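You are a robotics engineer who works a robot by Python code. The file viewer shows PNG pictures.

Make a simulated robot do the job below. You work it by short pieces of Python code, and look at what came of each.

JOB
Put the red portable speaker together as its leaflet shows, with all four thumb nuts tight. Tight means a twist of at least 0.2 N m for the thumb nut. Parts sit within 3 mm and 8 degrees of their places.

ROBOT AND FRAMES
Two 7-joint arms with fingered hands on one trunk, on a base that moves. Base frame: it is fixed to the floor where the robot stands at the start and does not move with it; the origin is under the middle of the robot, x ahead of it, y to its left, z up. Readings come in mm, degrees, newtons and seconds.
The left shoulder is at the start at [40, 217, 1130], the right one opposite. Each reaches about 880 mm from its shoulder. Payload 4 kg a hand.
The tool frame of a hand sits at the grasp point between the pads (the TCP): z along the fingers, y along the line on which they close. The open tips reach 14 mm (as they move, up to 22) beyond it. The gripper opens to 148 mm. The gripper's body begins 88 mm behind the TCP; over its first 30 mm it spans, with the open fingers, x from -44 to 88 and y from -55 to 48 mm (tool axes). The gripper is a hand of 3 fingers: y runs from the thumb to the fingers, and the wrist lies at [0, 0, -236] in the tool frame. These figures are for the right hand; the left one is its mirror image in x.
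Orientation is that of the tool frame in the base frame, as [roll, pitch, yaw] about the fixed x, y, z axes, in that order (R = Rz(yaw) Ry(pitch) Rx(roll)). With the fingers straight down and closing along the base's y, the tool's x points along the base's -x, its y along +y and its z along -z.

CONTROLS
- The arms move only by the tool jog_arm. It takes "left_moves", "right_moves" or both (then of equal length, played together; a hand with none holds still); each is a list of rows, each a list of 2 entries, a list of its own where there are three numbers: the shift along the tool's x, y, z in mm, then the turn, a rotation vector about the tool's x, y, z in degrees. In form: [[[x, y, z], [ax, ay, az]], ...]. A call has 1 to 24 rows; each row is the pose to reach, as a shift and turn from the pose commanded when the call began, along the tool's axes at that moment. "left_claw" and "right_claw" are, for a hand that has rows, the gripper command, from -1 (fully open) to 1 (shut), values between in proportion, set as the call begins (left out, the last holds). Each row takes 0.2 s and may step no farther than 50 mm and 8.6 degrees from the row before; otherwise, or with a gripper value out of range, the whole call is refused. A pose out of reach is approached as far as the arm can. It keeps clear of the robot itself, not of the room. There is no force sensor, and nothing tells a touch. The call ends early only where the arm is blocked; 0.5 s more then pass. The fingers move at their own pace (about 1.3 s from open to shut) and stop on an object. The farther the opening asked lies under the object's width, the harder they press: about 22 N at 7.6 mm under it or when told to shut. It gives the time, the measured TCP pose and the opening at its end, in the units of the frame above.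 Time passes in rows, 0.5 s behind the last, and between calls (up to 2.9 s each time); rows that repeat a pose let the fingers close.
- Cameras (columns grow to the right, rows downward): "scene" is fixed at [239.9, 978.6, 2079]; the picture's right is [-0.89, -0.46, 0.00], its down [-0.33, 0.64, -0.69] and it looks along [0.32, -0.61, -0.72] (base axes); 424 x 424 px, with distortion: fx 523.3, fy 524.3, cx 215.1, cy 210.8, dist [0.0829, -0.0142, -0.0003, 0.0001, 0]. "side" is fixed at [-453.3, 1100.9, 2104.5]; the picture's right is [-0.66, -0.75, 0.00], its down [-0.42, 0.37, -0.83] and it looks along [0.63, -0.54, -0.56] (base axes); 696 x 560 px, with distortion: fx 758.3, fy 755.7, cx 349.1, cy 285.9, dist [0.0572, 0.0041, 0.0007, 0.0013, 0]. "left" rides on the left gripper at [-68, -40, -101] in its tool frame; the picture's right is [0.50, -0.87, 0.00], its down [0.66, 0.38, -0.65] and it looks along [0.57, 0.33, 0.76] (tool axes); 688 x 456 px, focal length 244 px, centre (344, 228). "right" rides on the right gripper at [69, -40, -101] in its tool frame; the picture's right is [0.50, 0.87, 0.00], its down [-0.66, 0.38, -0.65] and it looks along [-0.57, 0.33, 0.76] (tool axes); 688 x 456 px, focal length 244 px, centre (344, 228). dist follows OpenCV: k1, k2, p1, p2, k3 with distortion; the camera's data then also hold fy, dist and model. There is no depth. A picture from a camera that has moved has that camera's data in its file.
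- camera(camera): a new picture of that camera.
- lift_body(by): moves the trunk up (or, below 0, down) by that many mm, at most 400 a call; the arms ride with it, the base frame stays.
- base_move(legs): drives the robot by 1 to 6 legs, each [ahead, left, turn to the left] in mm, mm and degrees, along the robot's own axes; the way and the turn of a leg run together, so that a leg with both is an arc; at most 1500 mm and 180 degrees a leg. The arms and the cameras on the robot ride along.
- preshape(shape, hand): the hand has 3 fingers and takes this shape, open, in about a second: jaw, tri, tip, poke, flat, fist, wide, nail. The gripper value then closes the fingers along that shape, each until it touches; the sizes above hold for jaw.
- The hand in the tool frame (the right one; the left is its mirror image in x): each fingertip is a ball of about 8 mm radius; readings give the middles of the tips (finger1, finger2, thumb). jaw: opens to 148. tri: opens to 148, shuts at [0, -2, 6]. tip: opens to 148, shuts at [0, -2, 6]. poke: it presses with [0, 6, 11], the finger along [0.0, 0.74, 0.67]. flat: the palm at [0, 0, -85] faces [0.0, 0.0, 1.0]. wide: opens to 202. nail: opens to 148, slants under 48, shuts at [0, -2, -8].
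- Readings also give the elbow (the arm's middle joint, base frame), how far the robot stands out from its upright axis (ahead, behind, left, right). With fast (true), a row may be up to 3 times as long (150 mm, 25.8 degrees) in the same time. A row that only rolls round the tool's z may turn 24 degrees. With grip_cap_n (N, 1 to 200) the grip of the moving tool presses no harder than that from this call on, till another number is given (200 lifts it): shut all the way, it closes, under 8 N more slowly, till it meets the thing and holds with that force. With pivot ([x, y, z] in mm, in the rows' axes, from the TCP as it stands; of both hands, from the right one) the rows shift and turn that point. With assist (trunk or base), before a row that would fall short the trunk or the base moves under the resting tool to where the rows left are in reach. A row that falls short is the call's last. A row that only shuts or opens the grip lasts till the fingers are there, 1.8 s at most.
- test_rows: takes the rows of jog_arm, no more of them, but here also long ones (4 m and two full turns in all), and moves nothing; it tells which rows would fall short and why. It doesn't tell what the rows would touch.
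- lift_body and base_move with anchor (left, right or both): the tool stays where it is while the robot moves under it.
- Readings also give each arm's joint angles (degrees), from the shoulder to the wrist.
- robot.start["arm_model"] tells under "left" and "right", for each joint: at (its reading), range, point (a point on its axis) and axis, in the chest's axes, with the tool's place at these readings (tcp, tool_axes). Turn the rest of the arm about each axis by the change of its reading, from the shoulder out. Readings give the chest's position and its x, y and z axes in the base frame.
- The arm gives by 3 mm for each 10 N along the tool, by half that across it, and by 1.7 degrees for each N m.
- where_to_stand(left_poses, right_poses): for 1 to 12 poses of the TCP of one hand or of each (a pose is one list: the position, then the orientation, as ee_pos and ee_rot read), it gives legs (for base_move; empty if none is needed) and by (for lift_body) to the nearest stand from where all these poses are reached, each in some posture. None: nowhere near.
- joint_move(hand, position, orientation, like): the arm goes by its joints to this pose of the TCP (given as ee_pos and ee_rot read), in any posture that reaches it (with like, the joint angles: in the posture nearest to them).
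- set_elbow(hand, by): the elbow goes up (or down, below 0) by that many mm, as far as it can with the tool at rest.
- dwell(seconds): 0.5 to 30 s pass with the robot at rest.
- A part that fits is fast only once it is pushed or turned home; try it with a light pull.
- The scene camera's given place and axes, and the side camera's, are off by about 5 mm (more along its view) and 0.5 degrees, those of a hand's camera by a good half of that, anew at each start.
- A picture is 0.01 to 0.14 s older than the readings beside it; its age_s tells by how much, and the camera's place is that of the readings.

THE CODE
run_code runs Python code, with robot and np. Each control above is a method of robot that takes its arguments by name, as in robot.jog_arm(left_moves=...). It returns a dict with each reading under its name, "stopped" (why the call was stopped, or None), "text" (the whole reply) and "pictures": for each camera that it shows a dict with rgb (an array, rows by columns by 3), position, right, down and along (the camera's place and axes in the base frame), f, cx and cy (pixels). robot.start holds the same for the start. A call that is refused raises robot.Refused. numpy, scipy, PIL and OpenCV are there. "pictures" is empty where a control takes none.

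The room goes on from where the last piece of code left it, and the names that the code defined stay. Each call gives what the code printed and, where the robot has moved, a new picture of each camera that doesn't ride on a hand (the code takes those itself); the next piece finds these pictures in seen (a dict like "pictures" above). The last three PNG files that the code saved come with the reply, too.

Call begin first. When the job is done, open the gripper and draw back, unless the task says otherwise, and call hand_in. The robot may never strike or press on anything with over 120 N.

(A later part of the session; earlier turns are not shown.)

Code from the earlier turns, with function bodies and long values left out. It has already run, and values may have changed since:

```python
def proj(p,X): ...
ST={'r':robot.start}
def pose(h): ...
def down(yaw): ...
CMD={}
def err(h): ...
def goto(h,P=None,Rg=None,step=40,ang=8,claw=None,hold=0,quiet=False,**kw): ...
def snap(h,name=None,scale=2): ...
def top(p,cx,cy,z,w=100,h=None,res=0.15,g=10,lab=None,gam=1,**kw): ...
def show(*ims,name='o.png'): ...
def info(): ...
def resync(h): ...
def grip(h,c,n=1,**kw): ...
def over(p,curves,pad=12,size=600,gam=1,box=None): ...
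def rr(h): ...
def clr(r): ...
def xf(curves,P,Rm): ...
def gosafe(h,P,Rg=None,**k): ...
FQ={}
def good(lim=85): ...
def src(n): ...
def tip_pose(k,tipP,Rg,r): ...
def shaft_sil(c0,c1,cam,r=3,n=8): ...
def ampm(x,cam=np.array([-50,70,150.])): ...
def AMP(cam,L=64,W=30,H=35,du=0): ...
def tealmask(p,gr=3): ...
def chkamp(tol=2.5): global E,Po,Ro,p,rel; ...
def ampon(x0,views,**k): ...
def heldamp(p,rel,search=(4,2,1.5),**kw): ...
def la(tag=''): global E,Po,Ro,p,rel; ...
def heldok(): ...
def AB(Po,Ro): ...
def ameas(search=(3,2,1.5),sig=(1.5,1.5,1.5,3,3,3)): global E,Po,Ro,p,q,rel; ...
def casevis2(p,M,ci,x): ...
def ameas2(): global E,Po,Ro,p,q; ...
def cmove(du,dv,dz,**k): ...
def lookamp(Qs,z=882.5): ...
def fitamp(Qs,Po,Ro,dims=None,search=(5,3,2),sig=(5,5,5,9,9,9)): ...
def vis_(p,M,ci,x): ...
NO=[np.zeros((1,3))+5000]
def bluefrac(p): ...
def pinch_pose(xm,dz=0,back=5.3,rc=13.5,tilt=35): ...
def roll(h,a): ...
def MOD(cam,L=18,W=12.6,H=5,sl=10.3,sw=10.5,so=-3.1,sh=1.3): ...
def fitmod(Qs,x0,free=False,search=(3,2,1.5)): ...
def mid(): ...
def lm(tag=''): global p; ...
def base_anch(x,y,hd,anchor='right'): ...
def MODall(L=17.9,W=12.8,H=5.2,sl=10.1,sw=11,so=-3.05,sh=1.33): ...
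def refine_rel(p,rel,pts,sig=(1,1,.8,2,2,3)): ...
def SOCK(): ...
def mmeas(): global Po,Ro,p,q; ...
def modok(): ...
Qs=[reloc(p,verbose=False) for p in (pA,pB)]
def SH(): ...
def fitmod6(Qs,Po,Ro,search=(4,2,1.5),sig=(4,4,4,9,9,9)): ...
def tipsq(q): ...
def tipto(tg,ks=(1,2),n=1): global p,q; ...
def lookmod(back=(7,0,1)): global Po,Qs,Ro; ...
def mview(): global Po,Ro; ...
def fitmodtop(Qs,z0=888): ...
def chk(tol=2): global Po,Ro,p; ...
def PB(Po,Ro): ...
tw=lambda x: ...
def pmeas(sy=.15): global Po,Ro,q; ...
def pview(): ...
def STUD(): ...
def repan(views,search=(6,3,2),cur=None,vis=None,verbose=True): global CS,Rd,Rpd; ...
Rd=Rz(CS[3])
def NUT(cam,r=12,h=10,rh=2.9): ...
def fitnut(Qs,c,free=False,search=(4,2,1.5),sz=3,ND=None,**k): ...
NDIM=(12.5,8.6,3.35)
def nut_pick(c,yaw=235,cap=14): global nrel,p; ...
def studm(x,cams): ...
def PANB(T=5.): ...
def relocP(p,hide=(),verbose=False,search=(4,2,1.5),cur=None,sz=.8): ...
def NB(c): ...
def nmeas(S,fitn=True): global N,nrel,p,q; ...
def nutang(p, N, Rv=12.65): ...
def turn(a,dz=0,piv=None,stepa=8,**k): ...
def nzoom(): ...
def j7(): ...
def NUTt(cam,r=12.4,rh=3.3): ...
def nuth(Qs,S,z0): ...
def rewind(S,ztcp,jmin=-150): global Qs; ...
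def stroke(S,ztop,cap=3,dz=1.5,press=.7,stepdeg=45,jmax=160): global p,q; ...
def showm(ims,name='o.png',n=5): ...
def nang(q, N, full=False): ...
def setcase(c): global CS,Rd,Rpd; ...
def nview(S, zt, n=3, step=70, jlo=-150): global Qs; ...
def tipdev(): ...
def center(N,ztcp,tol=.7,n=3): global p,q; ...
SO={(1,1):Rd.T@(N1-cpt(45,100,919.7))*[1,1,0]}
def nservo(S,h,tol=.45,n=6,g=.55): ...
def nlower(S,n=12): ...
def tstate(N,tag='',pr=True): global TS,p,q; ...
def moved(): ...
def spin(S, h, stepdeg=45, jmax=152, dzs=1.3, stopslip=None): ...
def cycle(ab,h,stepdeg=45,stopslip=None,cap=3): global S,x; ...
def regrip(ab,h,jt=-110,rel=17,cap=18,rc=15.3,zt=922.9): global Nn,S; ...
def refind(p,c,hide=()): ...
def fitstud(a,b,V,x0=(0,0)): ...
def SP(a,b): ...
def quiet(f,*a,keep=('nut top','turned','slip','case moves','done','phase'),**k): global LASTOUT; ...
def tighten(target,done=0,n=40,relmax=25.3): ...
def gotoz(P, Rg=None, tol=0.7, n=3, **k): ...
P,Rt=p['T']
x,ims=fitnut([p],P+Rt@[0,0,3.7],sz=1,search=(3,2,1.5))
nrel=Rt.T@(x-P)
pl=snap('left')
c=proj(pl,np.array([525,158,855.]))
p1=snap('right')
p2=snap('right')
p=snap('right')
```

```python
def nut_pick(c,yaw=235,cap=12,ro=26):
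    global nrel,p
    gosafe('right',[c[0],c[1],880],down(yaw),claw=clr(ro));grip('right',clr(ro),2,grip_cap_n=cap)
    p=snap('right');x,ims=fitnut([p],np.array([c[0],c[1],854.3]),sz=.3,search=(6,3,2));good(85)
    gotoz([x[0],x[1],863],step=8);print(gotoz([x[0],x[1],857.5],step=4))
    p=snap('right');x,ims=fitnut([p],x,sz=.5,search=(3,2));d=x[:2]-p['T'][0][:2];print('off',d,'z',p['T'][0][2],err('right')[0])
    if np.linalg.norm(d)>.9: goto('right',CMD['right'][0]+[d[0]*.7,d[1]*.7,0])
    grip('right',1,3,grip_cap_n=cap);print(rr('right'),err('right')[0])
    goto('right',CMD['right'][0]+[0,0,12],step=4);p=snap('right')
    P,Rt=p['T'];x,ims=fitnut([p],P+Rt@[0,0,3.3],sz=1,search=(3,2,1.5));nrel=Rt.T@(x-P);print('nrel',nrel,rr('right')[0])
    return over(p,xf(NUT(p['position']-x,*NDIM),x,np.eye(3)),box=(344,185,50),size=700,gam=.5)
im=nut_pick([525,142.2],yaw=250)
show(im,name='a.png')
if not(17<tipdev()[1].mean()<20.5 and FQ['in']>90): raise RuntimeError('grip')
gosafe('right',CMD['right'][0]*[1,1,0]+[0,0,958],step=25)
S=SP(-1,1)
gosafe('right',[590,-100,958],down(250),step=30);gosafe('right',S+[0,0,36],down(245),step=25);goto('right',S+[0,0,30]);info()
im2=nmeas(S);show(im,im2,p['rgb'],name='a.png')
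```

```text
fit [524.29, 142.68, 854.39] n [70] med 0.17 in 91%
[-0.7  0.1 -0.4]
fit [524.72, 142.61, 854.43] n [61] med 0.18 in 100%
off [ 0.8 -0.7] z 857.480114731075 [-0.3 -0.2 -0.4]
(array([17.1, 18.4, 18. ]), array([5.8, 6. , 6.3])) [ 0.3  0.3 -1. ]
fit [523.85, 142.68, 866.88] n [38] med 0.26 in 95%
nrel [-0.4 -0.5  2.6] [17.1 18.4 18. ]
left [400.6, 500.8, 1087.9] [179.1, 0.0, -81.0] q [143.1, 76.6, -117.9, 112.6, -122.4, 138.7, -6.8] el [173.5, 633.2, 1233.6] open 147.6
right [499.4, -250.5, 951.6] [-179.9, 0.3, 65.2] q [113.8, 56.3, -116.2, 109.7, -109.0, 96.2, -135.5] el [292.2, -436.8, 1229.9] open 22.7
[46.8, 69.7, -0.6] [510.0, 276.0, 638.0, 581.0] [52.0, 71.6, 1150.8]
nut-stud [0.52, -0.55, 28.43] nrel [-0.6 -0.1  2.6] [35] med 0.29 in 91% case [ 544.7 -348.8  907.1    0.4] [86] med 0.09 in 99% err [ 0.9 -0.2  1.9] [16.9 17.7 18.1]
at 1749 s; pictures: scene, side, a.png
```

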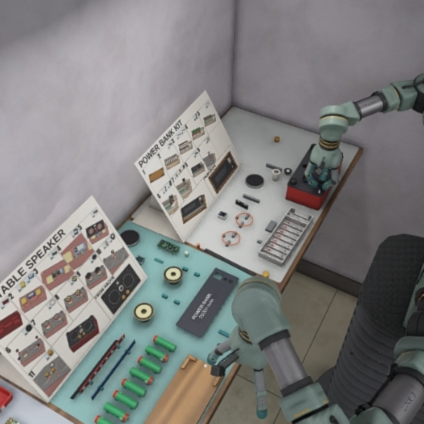

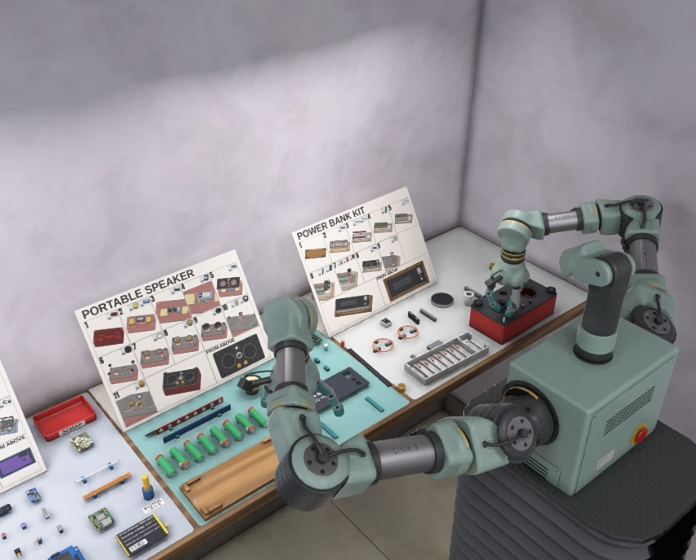

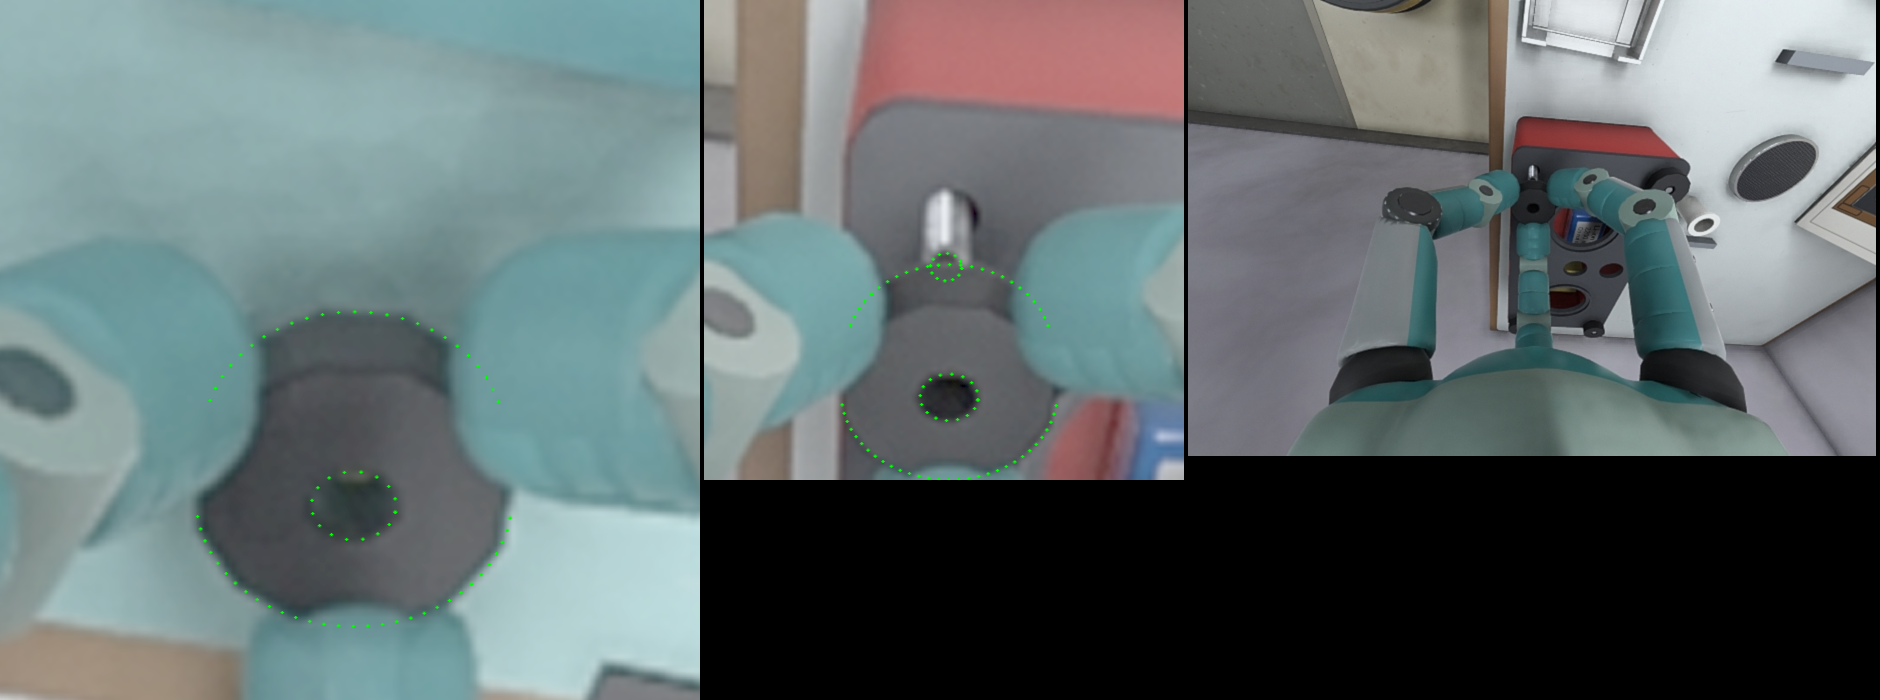

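```python
ims=nservo(S,18,tol=.8,n=3);ims+=nservo(S,14.5)
if np.linalg.norm((N-S)[:2])<.7: ims+=nlower(S)
showm(ims[2:6]+ims[-4:],'a.png',4)
```

```text
nut-stud [0.51, -0.53, 28.43] nrel [-0.5 -0.1  2.6] [35] med 0.24 in 91% case [ 544.7 -348.8  907.1    0.4] [86] med 0.09 in 99% err [ 0.9 -0.2  1.9] [16.9 17.7 18.1]
nut-stud [0.14, 0.38, 18.3] nrel [-0.6 -0.1  2.6] [36] med 0.30 in 89% case [ 544.6 -349.7  907.1    0.5] [91] med 0.14 in 98% err [ 0.6 -0.6 -0.7] [16.9 17.7 18.1]
nut-stud [0.13, 0.39, 18.3] nrel [-0.6 -0.1  2.6] [36] med 0.26 in 92% case [ 544.6 -349.7  907.1    0.5] [91] med 0.14 in 98% err [ 0.6 -0.6 -0.7] [16.9 17.7 18.1]
nut-stud [0.42, 0.45, 14.89] nrel [-0.5 -0.1  2.6] [35] med 0.25 in 94% case [ 544.2 -349.8  907.9    0.5] [91] med 0.09 in 97% err [ 0.8 -0.3  0.8] [16.9 17.7 18.1]
nut-stud [0.24, 0.6, 14.71] nrel [-0.5 -0.2  2.6] [35] med 0.27 in 94% case [ 544.1 -349.9  907.9    0.5] [92] med 0.10 in 96% err [0.9 0.1 0.9] [16.9 17.7 18.1]
nut-stud [-0.4, 0.18, 14.56] nrel [-0.6 -0.3  2.6] [36] med 0.27 in 92% case [ 544.3 -349.9  907.5    0.5] [93] med 0.10 in 94% err [-0.2 -0.4 -0.2] [16.9 17.7 18.1]
nut-stud [-0.37, -0.11, 13.48] nrel [-0.6 -0.3  2.6] [36] med 0.29 in 94% case [ 544.6 -349.5  907.3    0.5] [90] med 0.12 in 93% err [-0.1  0.   0.2] [16.9 17.7 18.1]
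   lag 0.3
nut-stud [0.03, 0.13, 12.04] nrel [-0.6 -0.2  2.6] [35] med 0.28 in 91% case [ 544.3 -349.6  907.5    0.5] [93] med 0.12 in 94% err [-0.3  0.2  0. ] [16.9 17.7 18.1]
   lag 0.3
nut-stud [-0.71, -1.07, 11.0] nrel [-1.3 -0.3  2.6] [25] med 0.30 in 80% case [ 544.4 -349.3  907.     0.5] [89] med 0.14 in 94% err [-0.6 -0.4 -0.1] [14.5 15.2 15.7]
   lag 0.6
nut-stud [-0.43, -0.22, 9.8] nrel [-0.9  0.1  2.6] [22] med 0.36 in 86% case [ 544.9 -349.7  907.1    0.6] [90] med 0.12 in 93% err [ 0.4  0.5 -0.4] [14.5 15.  15.1]
   lag 0.8
nut-stud [-0.32, -0.47, 8.17] nrel [-1.  -0.   2.6] [21] med 0.35 in 86% case [ 544.8 -349.4  907.1    0.5] [89] med 0.14 in 93% err [-0.2  0.5  0.3] [14.5 15.  15.7]
   lag 0.6
nut-stud [0.29, -0.27, 6.76] nrel [-0.5  0.2  2.6] [24] med 0.27 in 92% case [ 544.9 -349.3  907.1    0.5] [86] med 0.14 in 95% err [1.5 0.9 0.3] [14.5 15.2 15. ]
   lag 0.6
nut-stud [-0.0, -0.13, 4.59] nrel [-0.5  0.3  2.6] [23] med 0.27 in 91% case [ 544.4 -349.8  907.4    0.6] [79] med 0.14 in 95% err [-1.6 -0.1 -1.4] [14.1 14.7 15. ]
   lag -0.2
nut-stud [-0.23, -0.09, 3.74] nrel [-0.6 -0.   2.6] [18] med 0.33 in 94% case [ 544.3 -349.6  907.2    0.5] [81] med 0.14 in 94% err [-0.6  0.4  0.7] [14.1 14.7 15. ]
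   lag 0.4
nut-stud [0.01, 0.13, 2.5] nrel [-0.7 -0.1  2.6] [21] med 0.26 in 100% case [ 544.4 -349.4  907.3    0.8] [81] med 0.14 in 93% err [-0.7  0.3 -0.3] [14.1 14.7 15. ]
   lag 0.5
at 1758 s; pictures: scene, side, a.png
```

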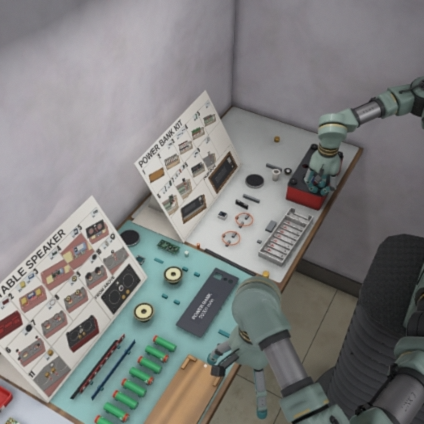

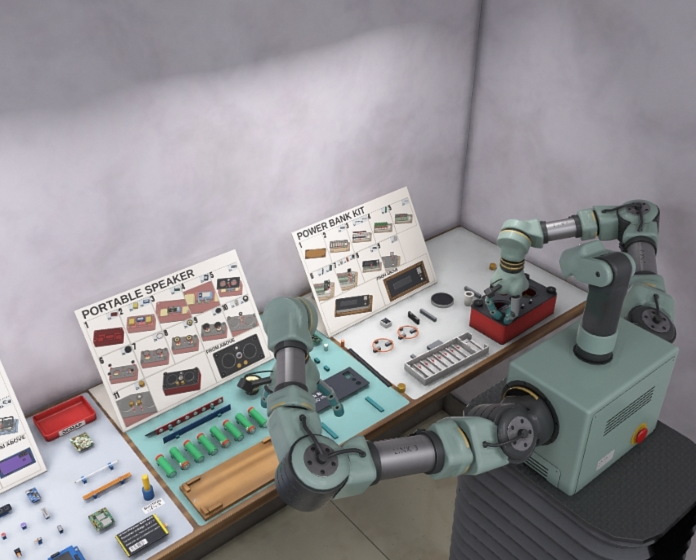

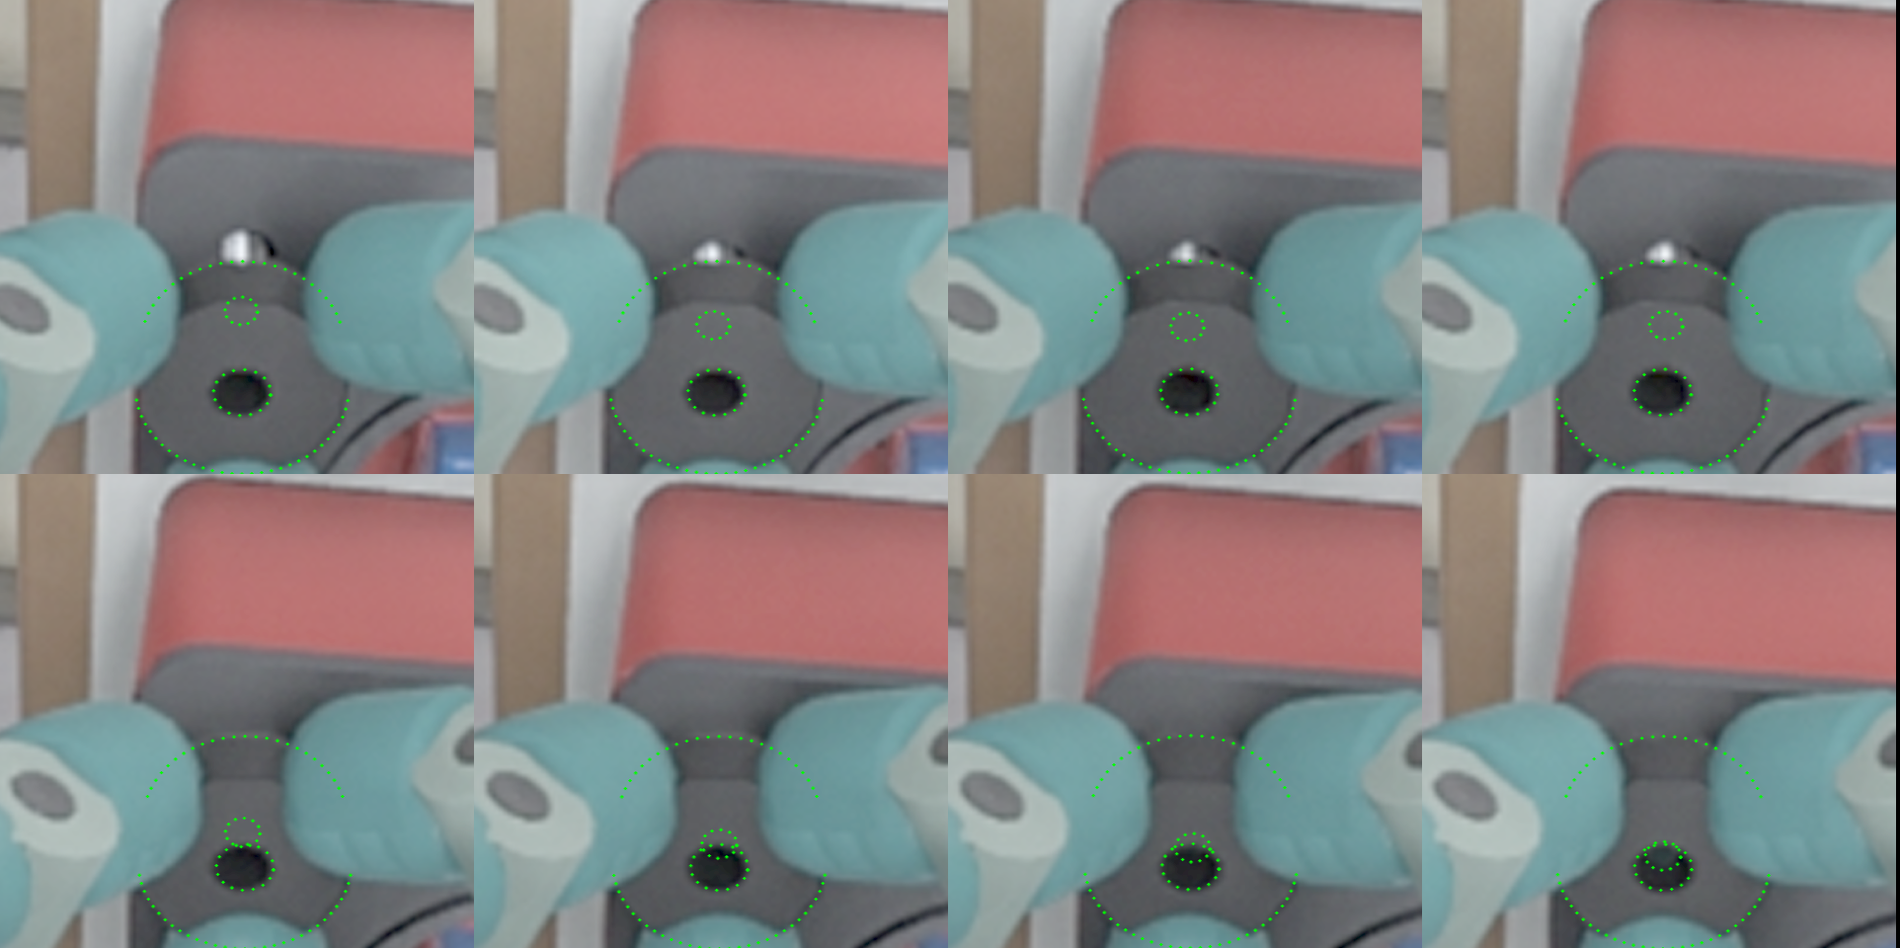

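```python
grip('right',clr(28),3,grip_cap_n=3);goto('right',CMD['right'][0]+[0,0,2],quiet=True)
x=nview(S,S[2]+4,3,110);SO[(-1,1)]=SO[(-1,1)]+.7*Rd.T@((x-S)*[1,1,0]);h=x[2]-S[2]
def cycle(ab,h,stepdeg=45,stopslip=None,cap=3):
    global S,x
    S=SP(*ab);rewind(S,S[2]+h+4.2,jmin=-158);x=nuth(Qs,S,S[2]+h);h=x[2]-S[2];setcase(np.mean([k['case'] for k in Qs],0));S=SP(*ab)
    d=center(S+[0,0,h],S[2]+h+3.2,tol=.7);grip('right',1,3,grip_cap_n=cap)
    ims,tot,slip=spin(S,h,stepdeg,stopslip=stopslip,dzs=1.);print('elbow',ST['r']['right_elbow']);return ims,h-(tot-slip)/360,slip
if 3<h<5:
    ims,h,slip=quiet(cycle,(-1,1),h)
    for k in range(2):
        if not moved() and slip<14: ims,h,slip=quiet(cycle,(-1,1),h,stopslip=14)
    print(h,LASTOUT);showm(ims[-8:],'a.png',4)
```

```text
nut top - stud [-0.06, 0.37, 3.85] [58, 61, 63] med 0.40 in 77%
phase 18.1 [(18.3, 0.212), (17.7, 0.125), (18.3, 0.185)] case [ 544.2 -349.8  907.3    0.7] j7 79.5
nut top - stud [-0.14, -0.16, 4.42] [63, 63, 45] med 0.30 in 90%
turned 327 slip 2.0
nut top - stud [-0.04, -0.05, 3.08] [64, 64, 44] med 0.31 in 89%
turned 329 slip 1.2
nut top - stud [-0.12, -0.09, 2.22] [64, 62, 44] med 0.28 in 88%
turned 327 slip 2.2
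1.3181020382293416 j7 -163.0 [-0.4  0.1 -0.5]
nut top - stud [-0.12, -0.09, 2.22] [64, 62, 44] med 0.28 in 88%
s0 j7 -163.1 nut 25.8 rel 21.3 a 0.11 case [-0.3, 0.9, 0.4, 0.1] 90 tcp-N [0.0, -0.8, 2.9] ez 0.1 lag -0.15 r [20.1, 19.2, 18.0]
s45 j7 -118.9 nut 14.5 rel 24.8 a 0.16 case [-0.1, 0.1, 0.2, -0.0] 95 tcp-N [-1.1, -0.3, 3.3] ez 1.2 lag -0.05 r [20.1, 19.2, 18.0]
s90 j7 -75.1 nut 28.5 rel 23.6 a 0.12 case [-0.0, -0.2, -0.2, -0.1] 93 tcp-N [-0.9, 0.2, 3.7] ez 0.9 lag -0.05 r [20.1, 19.2, 18.3]
s135 j7 -31.3 nut 12.5 rel 22.4 a 0.11 case [0.3, 0.1, -0.1, -0.2] 99 tcp-N [-1.2, -0.2, 3.5] ez 0.7 lag 0.15 r [19.7, 17.6, 18.3]
s180 j7 12.2 nut 27.8 rel 23.1 a 0.16 case [-0.1, 0.1, -0.1, -0.0] 97 tcp-N [-0.6, 0.3, 3.8] ez 1.1 lag -0.05 r [20.1, 19.1, 18.3]
s225 j7 55.1 nut 13.5 rel 23.9 a 0.15 case [-0.7, -0.0, 0.8, 0.2] 100 tcp-N [0.6, -0.1, 2.7] ez 0.9 lag 0.05 r [20.1, 19.1, 18.3]
s270 j7 97.5 nut 29.1 rel 24.4 a 0.14 case [-1.1, 0.1, 0.0, 0.0] 90 tcp-N [0.4, -0.4, 3.8] ez 1.8 lag 0.05 r [20.1, 19.1, 18.3]
s315 j7 140.7 nut 14.1 rel 24.2 a 0.13 case [-1.3, -0.1, 0.4, 0.0] 95 tcp-N [0.3, -0.5, 3.3] ez 1.4 lag 0.15 r [20.1, 19.1, 18.3]
s326 j7 151.9 nut 1.4 rel 23.5 a 0.13 case [-0.7, 0.1, 0.5, 0.0] 94 tcp-N [-0.1, -0.5, 3.4] ez 1.9 lag 0.05 r [20.1, 19.1, 18.3]
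turned 327 slip 2.2
elbow [293.5, -443.8, 1136.7]
at 1813 s; pictures: scene, side, a.png
```

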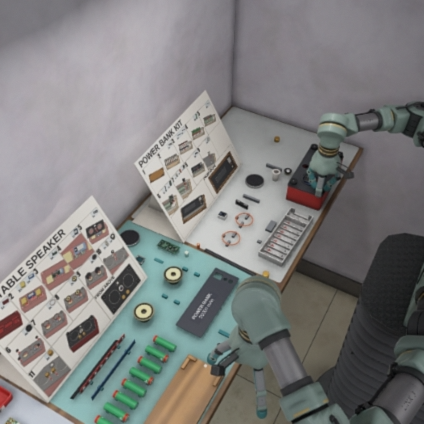

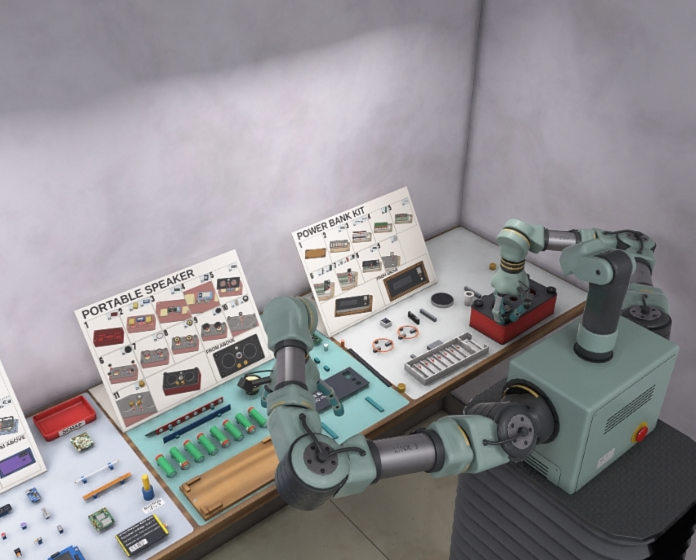

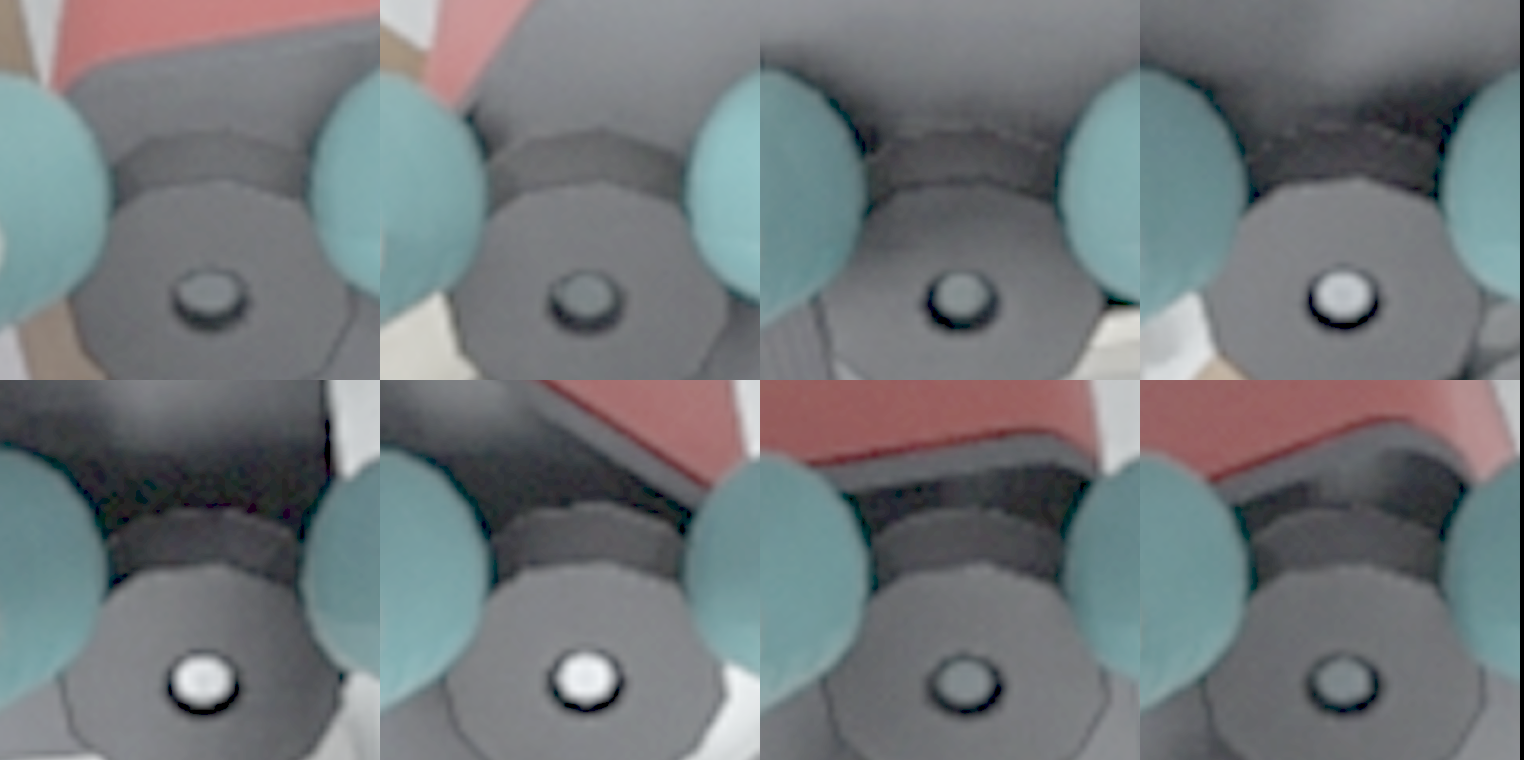

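```python
ims,h,slip=cycle((-1,1),h,stepdeg=12,stopslip=17);print(h);showm(ims[-8:],'a.png',4)
```

```text
j7 -163.5 [-1.7  0.9  0.4]
nut top - stud [0.04, -0.1, 1.37] [64, 59, 48] med 0.31 in 85%
s0 j7 -163.5 nut 1.7 rel 26.5 a 0.16 case [0.7, 0.4, -0.2, 0.1] 95 tcp-N [-0.8, -0.5, 3.8] ez 0.2 lag -0.29 r [20.0, 18.8, 17.9]
s12 j7 -152.1 nut 17.8 rel 24.1 a 0.15 case [0.3, -0.5, -0.1, -0.1] 92 tcp-N [-0.7, 0.2, 3.9] ez 1.1 lag 0.11 r [20.0, 19.6, 17.9]
s24 j7 -140.4 nut 7.4 rel 25.7 a 0.17 case [-0.5, 0.4, 0.5, -0.1] 96 tcp-N [0.0, -0.6, 3.2] ez 1.3 lag 0.11 r [20.0, 19.7, 17.9]
s36 j7 -128.6 nut 27.6 rel 28.1 a 0.15 case [0.9, -0.4, 0.1, 0.1] 94 tcp-N [-1.1, 0.4, 3.7] ez 1.1 lag 0.12 r [20.4, 19.7, 17.9]
s48 j7 -116.9 nut 14.6 rel 26.9 a 0.14 case [0.6, -0.8, -0.1, -0.0] 94 tcp-N [-1.1, 0.6, 3.8] ez 1.1 lag 0.12 r [20.4, 19.7, 17.9]
s60 j7 -105.4 nut 2.6 rel 26.7 a 0.15 case [0.4, -0.8, -0.1, -0.1] 99 tcp-N [-1.1, 0.6, 4.1] ez 1.1 lag 0.32 r [20.4, 19.7, 17.9]
s72 j7 -93.5 nut 20.0 rel 26.4 a 0.18 case [0.8, -0.8, -0.6, -0.2] 99 tcp-N [-1.2, 0.8, 4.6] ez 1.4 lag -0.09 r [20.4, 19.7, 17.9]
s84 j7 -82.0 nut 8.6 rel 26.8 a 0.15 case [0.9, -1.1, -0.7, -0.2] 96 tcp-N [-0.9, 0.7, 4.5] ez 1.2 lag 0.11 r [20.4, 18.7, 17.9]
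s96 j7 -70.3 nut 26.4 rel 26.5 a 0.17 case [0.7, -1.1, -0.8, -0.3] 93 tcp-N [-0.9, 0.7, 4.6] ez 0.5 lag 0.01 r [20.4, 18.7, 17.9]
s108 j7 -58.5 nut 15.6 rel 27.9 a 0.16 case [0.8, -0.9, -0.5, -0.2] 99 tcp-N [-1.1, 0.6, 4.2] ez 0.3 lag 0.01 r [20.7, 18.7, 17.9]
s120 j7 -46.4 nut 7.8 rel 2.3 a 0.19 case [0.6, -0.9, -0.7, 0.0] 98 tcp-N [-1.0, 1.3, 4.8] ez 0.5 lag 0.12 r [20.3, 18.8, 17.9]
s132 j7 -35.1 nut 29.2 rel 5.6 a 0.18 case [0.1, -1.2, -1.0, -0.0] 100 tcp-N [-0.3, 1.1, 4.9] ez 0.5 lag 0.01 r [21.0, 18.8, 17.9]
s144 j7 -23.3 nut 22.3 rel 11.0 a 0.13 case [-0.1, -1.3, -0.3, 0.0] 99 tcp-N [-0.3, 1.2, 4.5] ez 0.2 lag -0.18 r [21.0, 18.8, 16.7]
s156 j7 -12.1 nut 14.8 rel 15.0 a 0.17 case [-0.0, -1.2, -0.7, 0.1] 98 tcp-N [-0.2, 1.1, 4.7] ez 0.4 lag 0.31 r [20.3, 18.8, 16.7]
slip
turned 156 slip 18.5
elbow [294.3, -445.8, 1189.2]
0.9906455530314414
at 1832 s; pictures: scene, side, a.png
```

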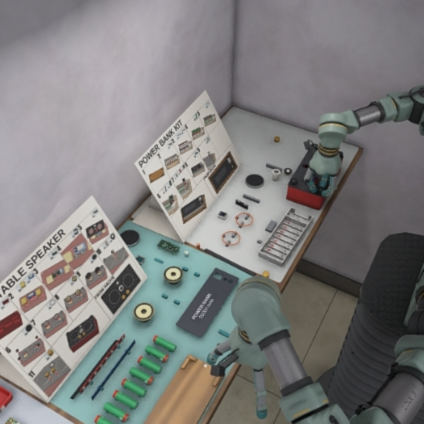

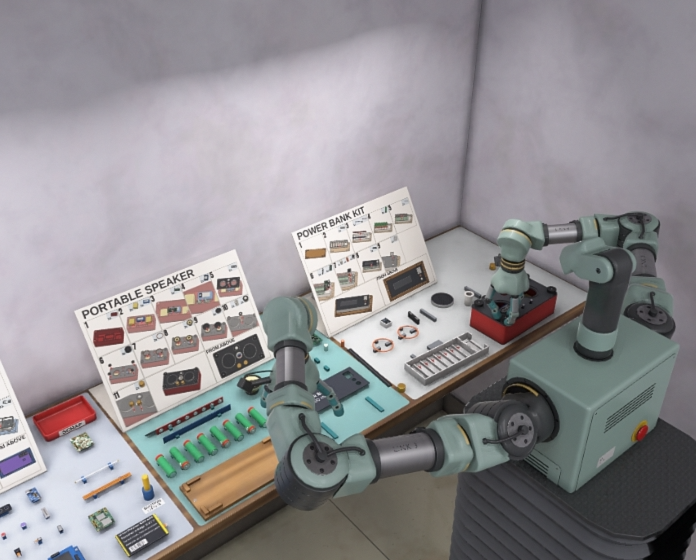

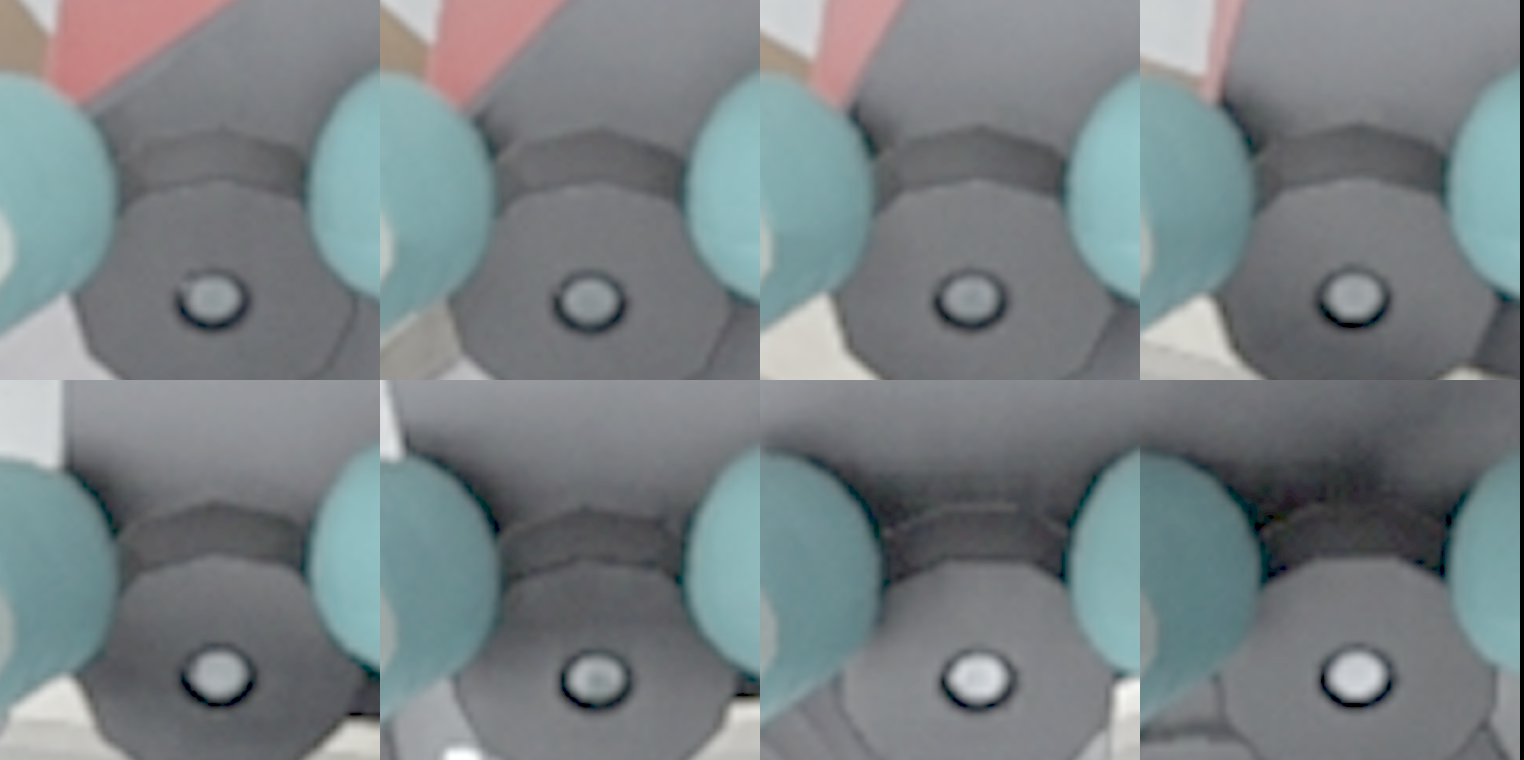

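```python
ims,ph=regrip((-1,1),.9,jt=50,rel=14,cap=22,rc=8.1,zt=922.9);print('phase',ph)
im2,done=tighten(66,(14.8-ph+15)%30-15);showm((ims+im2)[-10:],'a.png',5)
```

```text
o j7 49.4 nut 16.2 rel 21.0 a 0.16 case [0.0, -0.0, -0.2, 0.0] 95 tcp-N [0.3, 1.2, 4.5] ez 1.6 lag -0.07 r [28.1, 28.1, 27.9]
open j7 43.3 nut 16.3 rel 13.8 a 0.17 case [0.0, -1.0, -0.5, -0.1] 90 tcp-N [0.2, 0.4, 2.5] ez 1.0 lag 0.12 r [28.1, 28.1, 27.9]
grip j7 43.3 nut 16.9 rel 14.5 a 0.19 case [0.2, -0.4, 0.0, 0.0] 90 tcp-N [0.9, -0.1, 1.8] ez 0.7 lag 0.12 r [18.3, 17.1, 16.3]
phase 16.34972386280946
d-2 j7 46.7 nut 16.4 rel 17.4 a 0.21 case [-0.4, -0.8, 0.3, -0.3] 97 tcp-N [0.8, -0.2, 1.8] ez 0.6 lag 0.42 r [18.1, 17.1, 16.3]
d-1 j7 50.7 nut 13.7 rel 19.2 a 0.20 case [-0.4, -0.2, 0.1, 0.0] 100 tcp-N [1.3, -0.3, 1.6] ez 0.5 lag 0.32 r [17.2, 17.4, 16.3]
d2 j7 54.2 nut 10.4 rel 19.9 a 0.12 case [-0.3, -0.2, 0.3, 0.2] 100 tcp-N [1.4, -0.2, 1.6] ez 0.7 lag 0.42 r [18.1, 17.6, 16.3]
d5 j7 58.2 nut 5.7 rel 19.5 a 0.12 case [-0.3, -0.4, 0.2, 0.3] 94 tcp-N [1.6, -0.2, 1.4] ez 0.5 lag 0.12 r [18.1, 17.6, 16.3]
d10 j7 62.4 nut 27.8 rel 15.6 a 0.10 case [-0.1, 0.0, 0.2, 0.2] 97 tcp-N [1.2, -0.2, 1.6] ez 0.7 lag 0.12 r [18.1, 17.6, 17.9]
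d18 j7 66.2 nut 23.7 rel 15.5 a 0.11 case [-0.3, -0.6, -0.0, 0.2] 97 tcp-N [1.0, 0.1, 1.8] ez 0.4 lag 0.12 r [18.1, 17.6, 16.3]
d22 j7 69.9 nut 22.0 rel 17.8 a 0.12 case [-0.1, -0.2, 0.1, 0.2] 96 tcp-N [1.0, -0.1, 1.8] ez 0.5 lag 0.12 r [18.1, 16.7, 16.3]
d23 j7 73.5 nut 19.3 rel 18.7 a 0.12 case [-0.3, -0.1, 0.2, 0.2] 94 tcp-N [0.9, -0.1, 1.6] ez 0.3 lag 0.52 r [18.1, 16.7, 16.3]
d26 j7 77.2 nut 15.3 rel 18.7 a 0.10 case [-0.1, -0.4, -0.2, 0.1] 92 tcp-N [1.0, -0.1, 2.1] ez 0.3 lag 0.32 r [18.1, 16.7, 16.3]
d30 j7 81.2 nut 10.4 rel 17.6 a 0.14 case [0.0, -0.2, -0.4, -0.0] 91 tcp-N [0.6, -0.4, 2.2] ez 0.3 lag 0.52 r [17.5, 16.7, 16.3]
d35 j7 85.2 nut 4.8 rel 16.1 a 0.15 case [-0.3, -0.5, -0.2, -0.1] 88 tcp-N [0.5, -0.4, 2.2] ez 1.8 lag 0.22 r [18.4, 16.7, 16.3]
d41 j7 88.9 nut 2.0 rel 17.0 a 0.12 case [0.1, -0.2, -0.3, -0.3] 94 tcp-N [0.6, -0.3, 2.1] ez 0.7 lag 0.42 r [18.4, 16.7, 16.3]
d43 j7 92.6 nut 28.9 rel 17.7 a 0.11 case [0.9, 0.5, 0.3, -0.6] 96 tcp-N [0.4, -0.6, 2.6] ez 1.6 lag 0.32 r [18.4, 16.7, 16.3]
d46 j7 96.4 nut 26.2 rel 19.0 a 0.15 case [-0.7, -0.5, -0.4, -0.4] 96 tcp-N [0.4, -0.6, 2.4] ez 0.9 lag 0.42 r [18.4, 16.7, 16.3]
d49 j7 100.2 nut 22.4 rel 19.4 a 0.15 case [-0.7, -0.1, 0.2, -0.2] 98 tcp-N [0.9, -0.5, 1.8] ez 0.4 lag 0.42 r [18.8, 16.7, 16.3]
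slip warning [ 1.6 -0.7  0. ]
done 53.0 slip 4.9 lag 0.40
at 1849 s; pictures: scene, side, a.png
```

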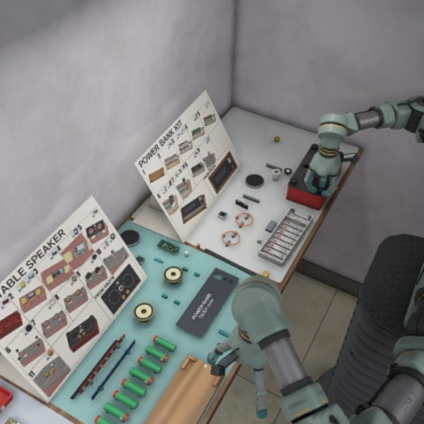

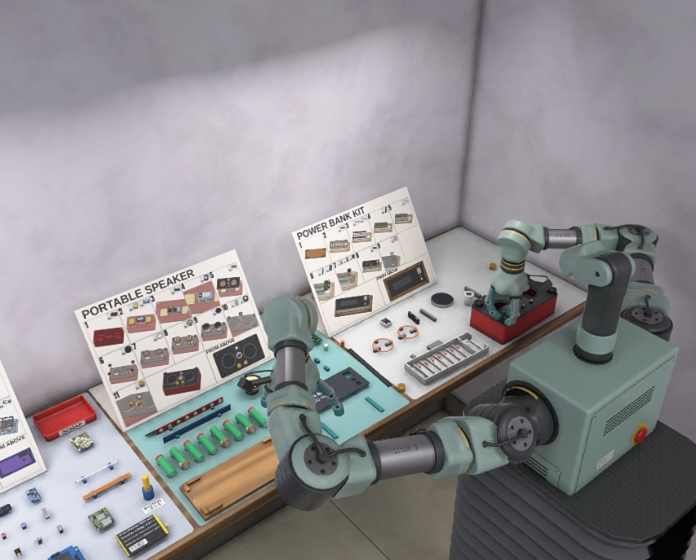

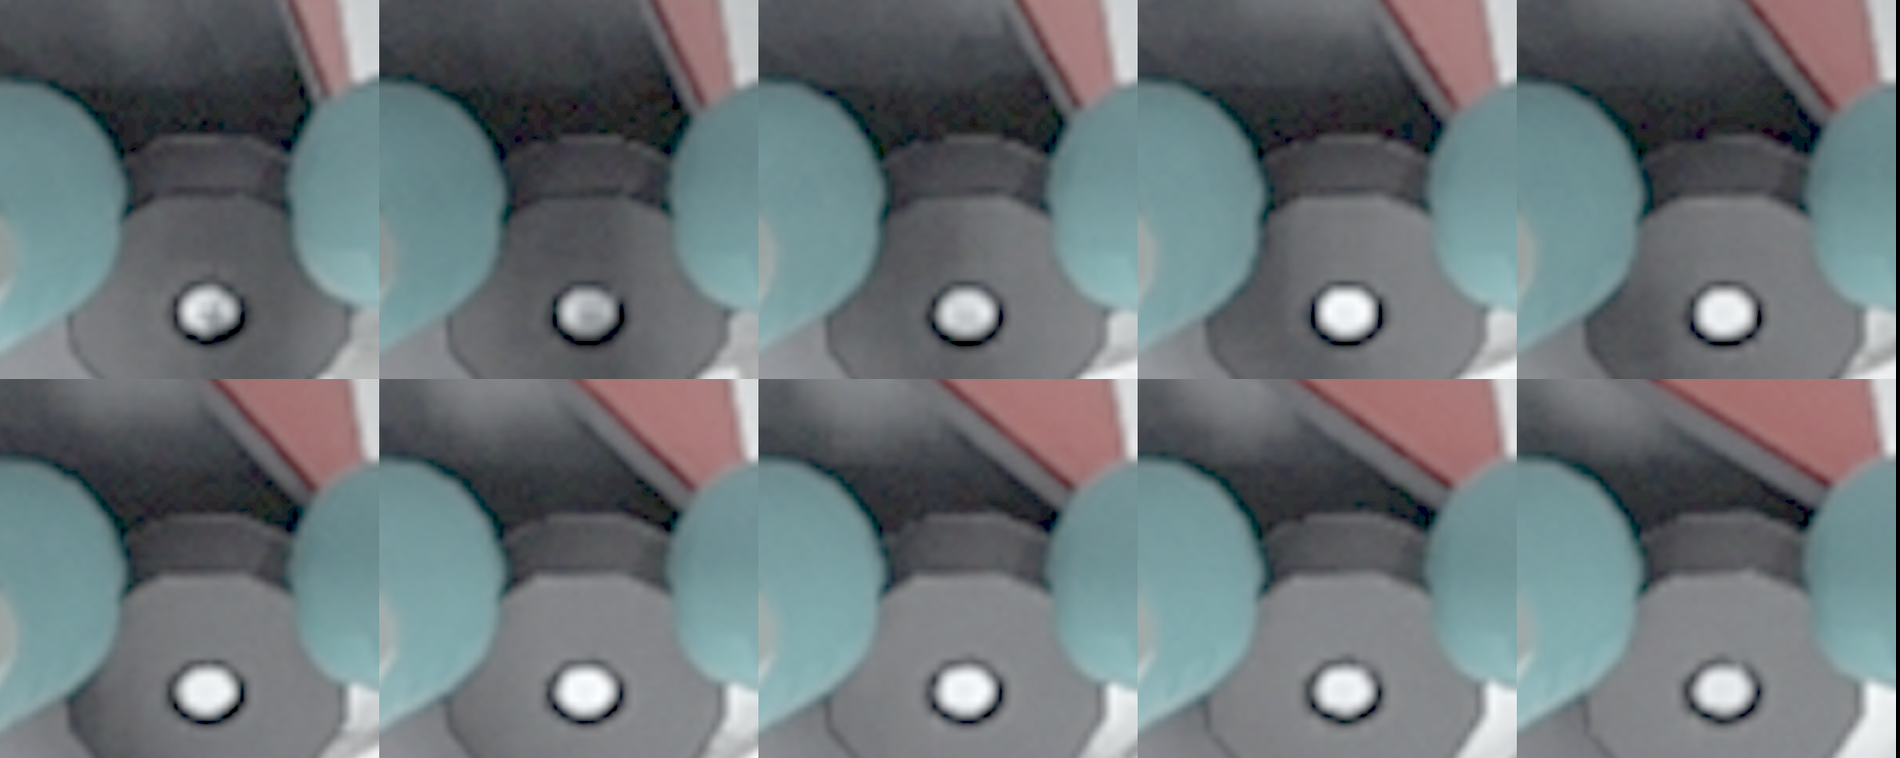

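```python
im2,done=tighten(80,done,relmax=23);showm(im2[-10:],'a.png',5)
```

```text
d53 j7 104.0 nut 19.9 rel 21.0 a 0.16 case [-0.9, -0.2, 0.1, -0.2] 98 tcp-N [1.1, -0.5, 1.7] ez 0.4 lag 0.32 r [18.8, 16.7, 16.3]
d55 j7 106.1 nut 18.0 rel 20.8 a 0.19 case [-0.8, 0.4, -0.0, -0.5] 99 tcp-N [1.0, -0.6, 2.0] ez 1.1 lag 0.42 r [18.8, 16.7, 16.3]
d57 j7 107.8 nut 15.3 rel 20.0 a 0.16 case [-1.0, 0.0, 0.2, -0.6] 100 tcp-N [1.0, -0.7, 2.0] ez 1.5 lag 0.42 r [18.8, 16.7, 16.3]
d60 j7 109.4 nut 13.9 rel 20.3 a 0.15 case [-1.3, -0.1, 0.1, -0.6] 98 tcp-N [1.0, -0.7, 2.0] ez 1.2 lag 0.72 r [18.8, 16.7, 16.3]
d61 j7 111.4 nut 12.6 rel 21.3 a 0.17 case [-1.4, 0.1, -0.0, -0.7] 99 tcp-N [1.1, -0.8, 2.1] ez 1.5 lag 0.32 r [18.8, 16.7, 16.3]
d63 j7 113.5 nut 11.2 rel 21.6 a 0.17 case [-2.0, 0.0, 0.3, -0.7] 99 tcp-N [1.1, -0.7, 2.0] ez 1.8 lag 0.62 r [18.8, 16.7, 16.3]
d64 j7 115.4 nut 9.1 rel 21.4 a 0.17 case [-2.3, -0.1, 0.3, -0.9] 98 tcp-N [1.1, -0.7, 2.0] ez 1.7 lag 0.52 r [18.8, 16.7, 16.3]
d66 j7 116.8 nut 6.2 rel 20.1 a 0.14 case [-2.4, 0.0, 0.2, -1.0] 99 tcp-N [0.9, -0.8, 2.0] ez 1.9 lag 0.82 r [17.6, 16.7, 16.3]
d69 j7 118.5 nut 4.4 rel 20.4 a 0.14 case [-2.3, -0.0, 0.1, -1.1] 94 tcp-N [1.0, -1.1, 2.1] ez 2.0 lag 0.62 r [17.6, 16.7, 16.3]
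d71 j7 120.6 nut 2.6 rel 20.5 a 0.16 case [-2.0, -0.5, -0.2, -1.1] 96 tcp-N [0.7, -0.7, 2.6] ez 2.0 lag 0.72 r [17.6, 16.7, 16.3]
d73 j7 122.5 nut 1.1 rel 21.2 a 0.14 case [-2.0, -0.5, -0.1, -1.0] 99 tcp-N [0.7, -0.5, 2.5] ez 2.0 lag 0.62 r [17.6, 16.7, 16.3]
d74 j7 124.3 nut 0.7 rel 22.7 a 0.16 case [-2.3, -0.6, -0.2, -1.1] 100 tcp-N [0.7, -0.6, 2.4] ez 2.0 lag 0.62 r [18.3, 16.7, 16.3]
d75 j7 126.2 nut 29.1 rel 23.1 a 0.12 case [-1.8, -0.8, -0.4, -1.1] 96 tcp-N [0.6, -0.5, 2.7] ez 1.9 lag 0.72 r [18.3, 16.7, 16.3]
d76 j7 128.0 nut 26.6 rel 22.6 a 0.11 case [-2.1, -0.9, -0.4, -1.0] 93 tcp-N [0.6, -0.4, 2.8] ez 1.8 lag 0.82 r [18.3, 16.7, 16.3]
d79 j7 129.8 nut 24.9 rel 22.9 a 0.12 case [-2.1, -0.7, -0.2, -1.0] 89 tcp-N [0.7, -0.5, 2.4] ez 1.7 lag 0.62 r [18.3, 16.7, 16.3]
done 80.5 slip 3.5 lag 0.70
at 1860 s; pictures: scene, side, a.png
```

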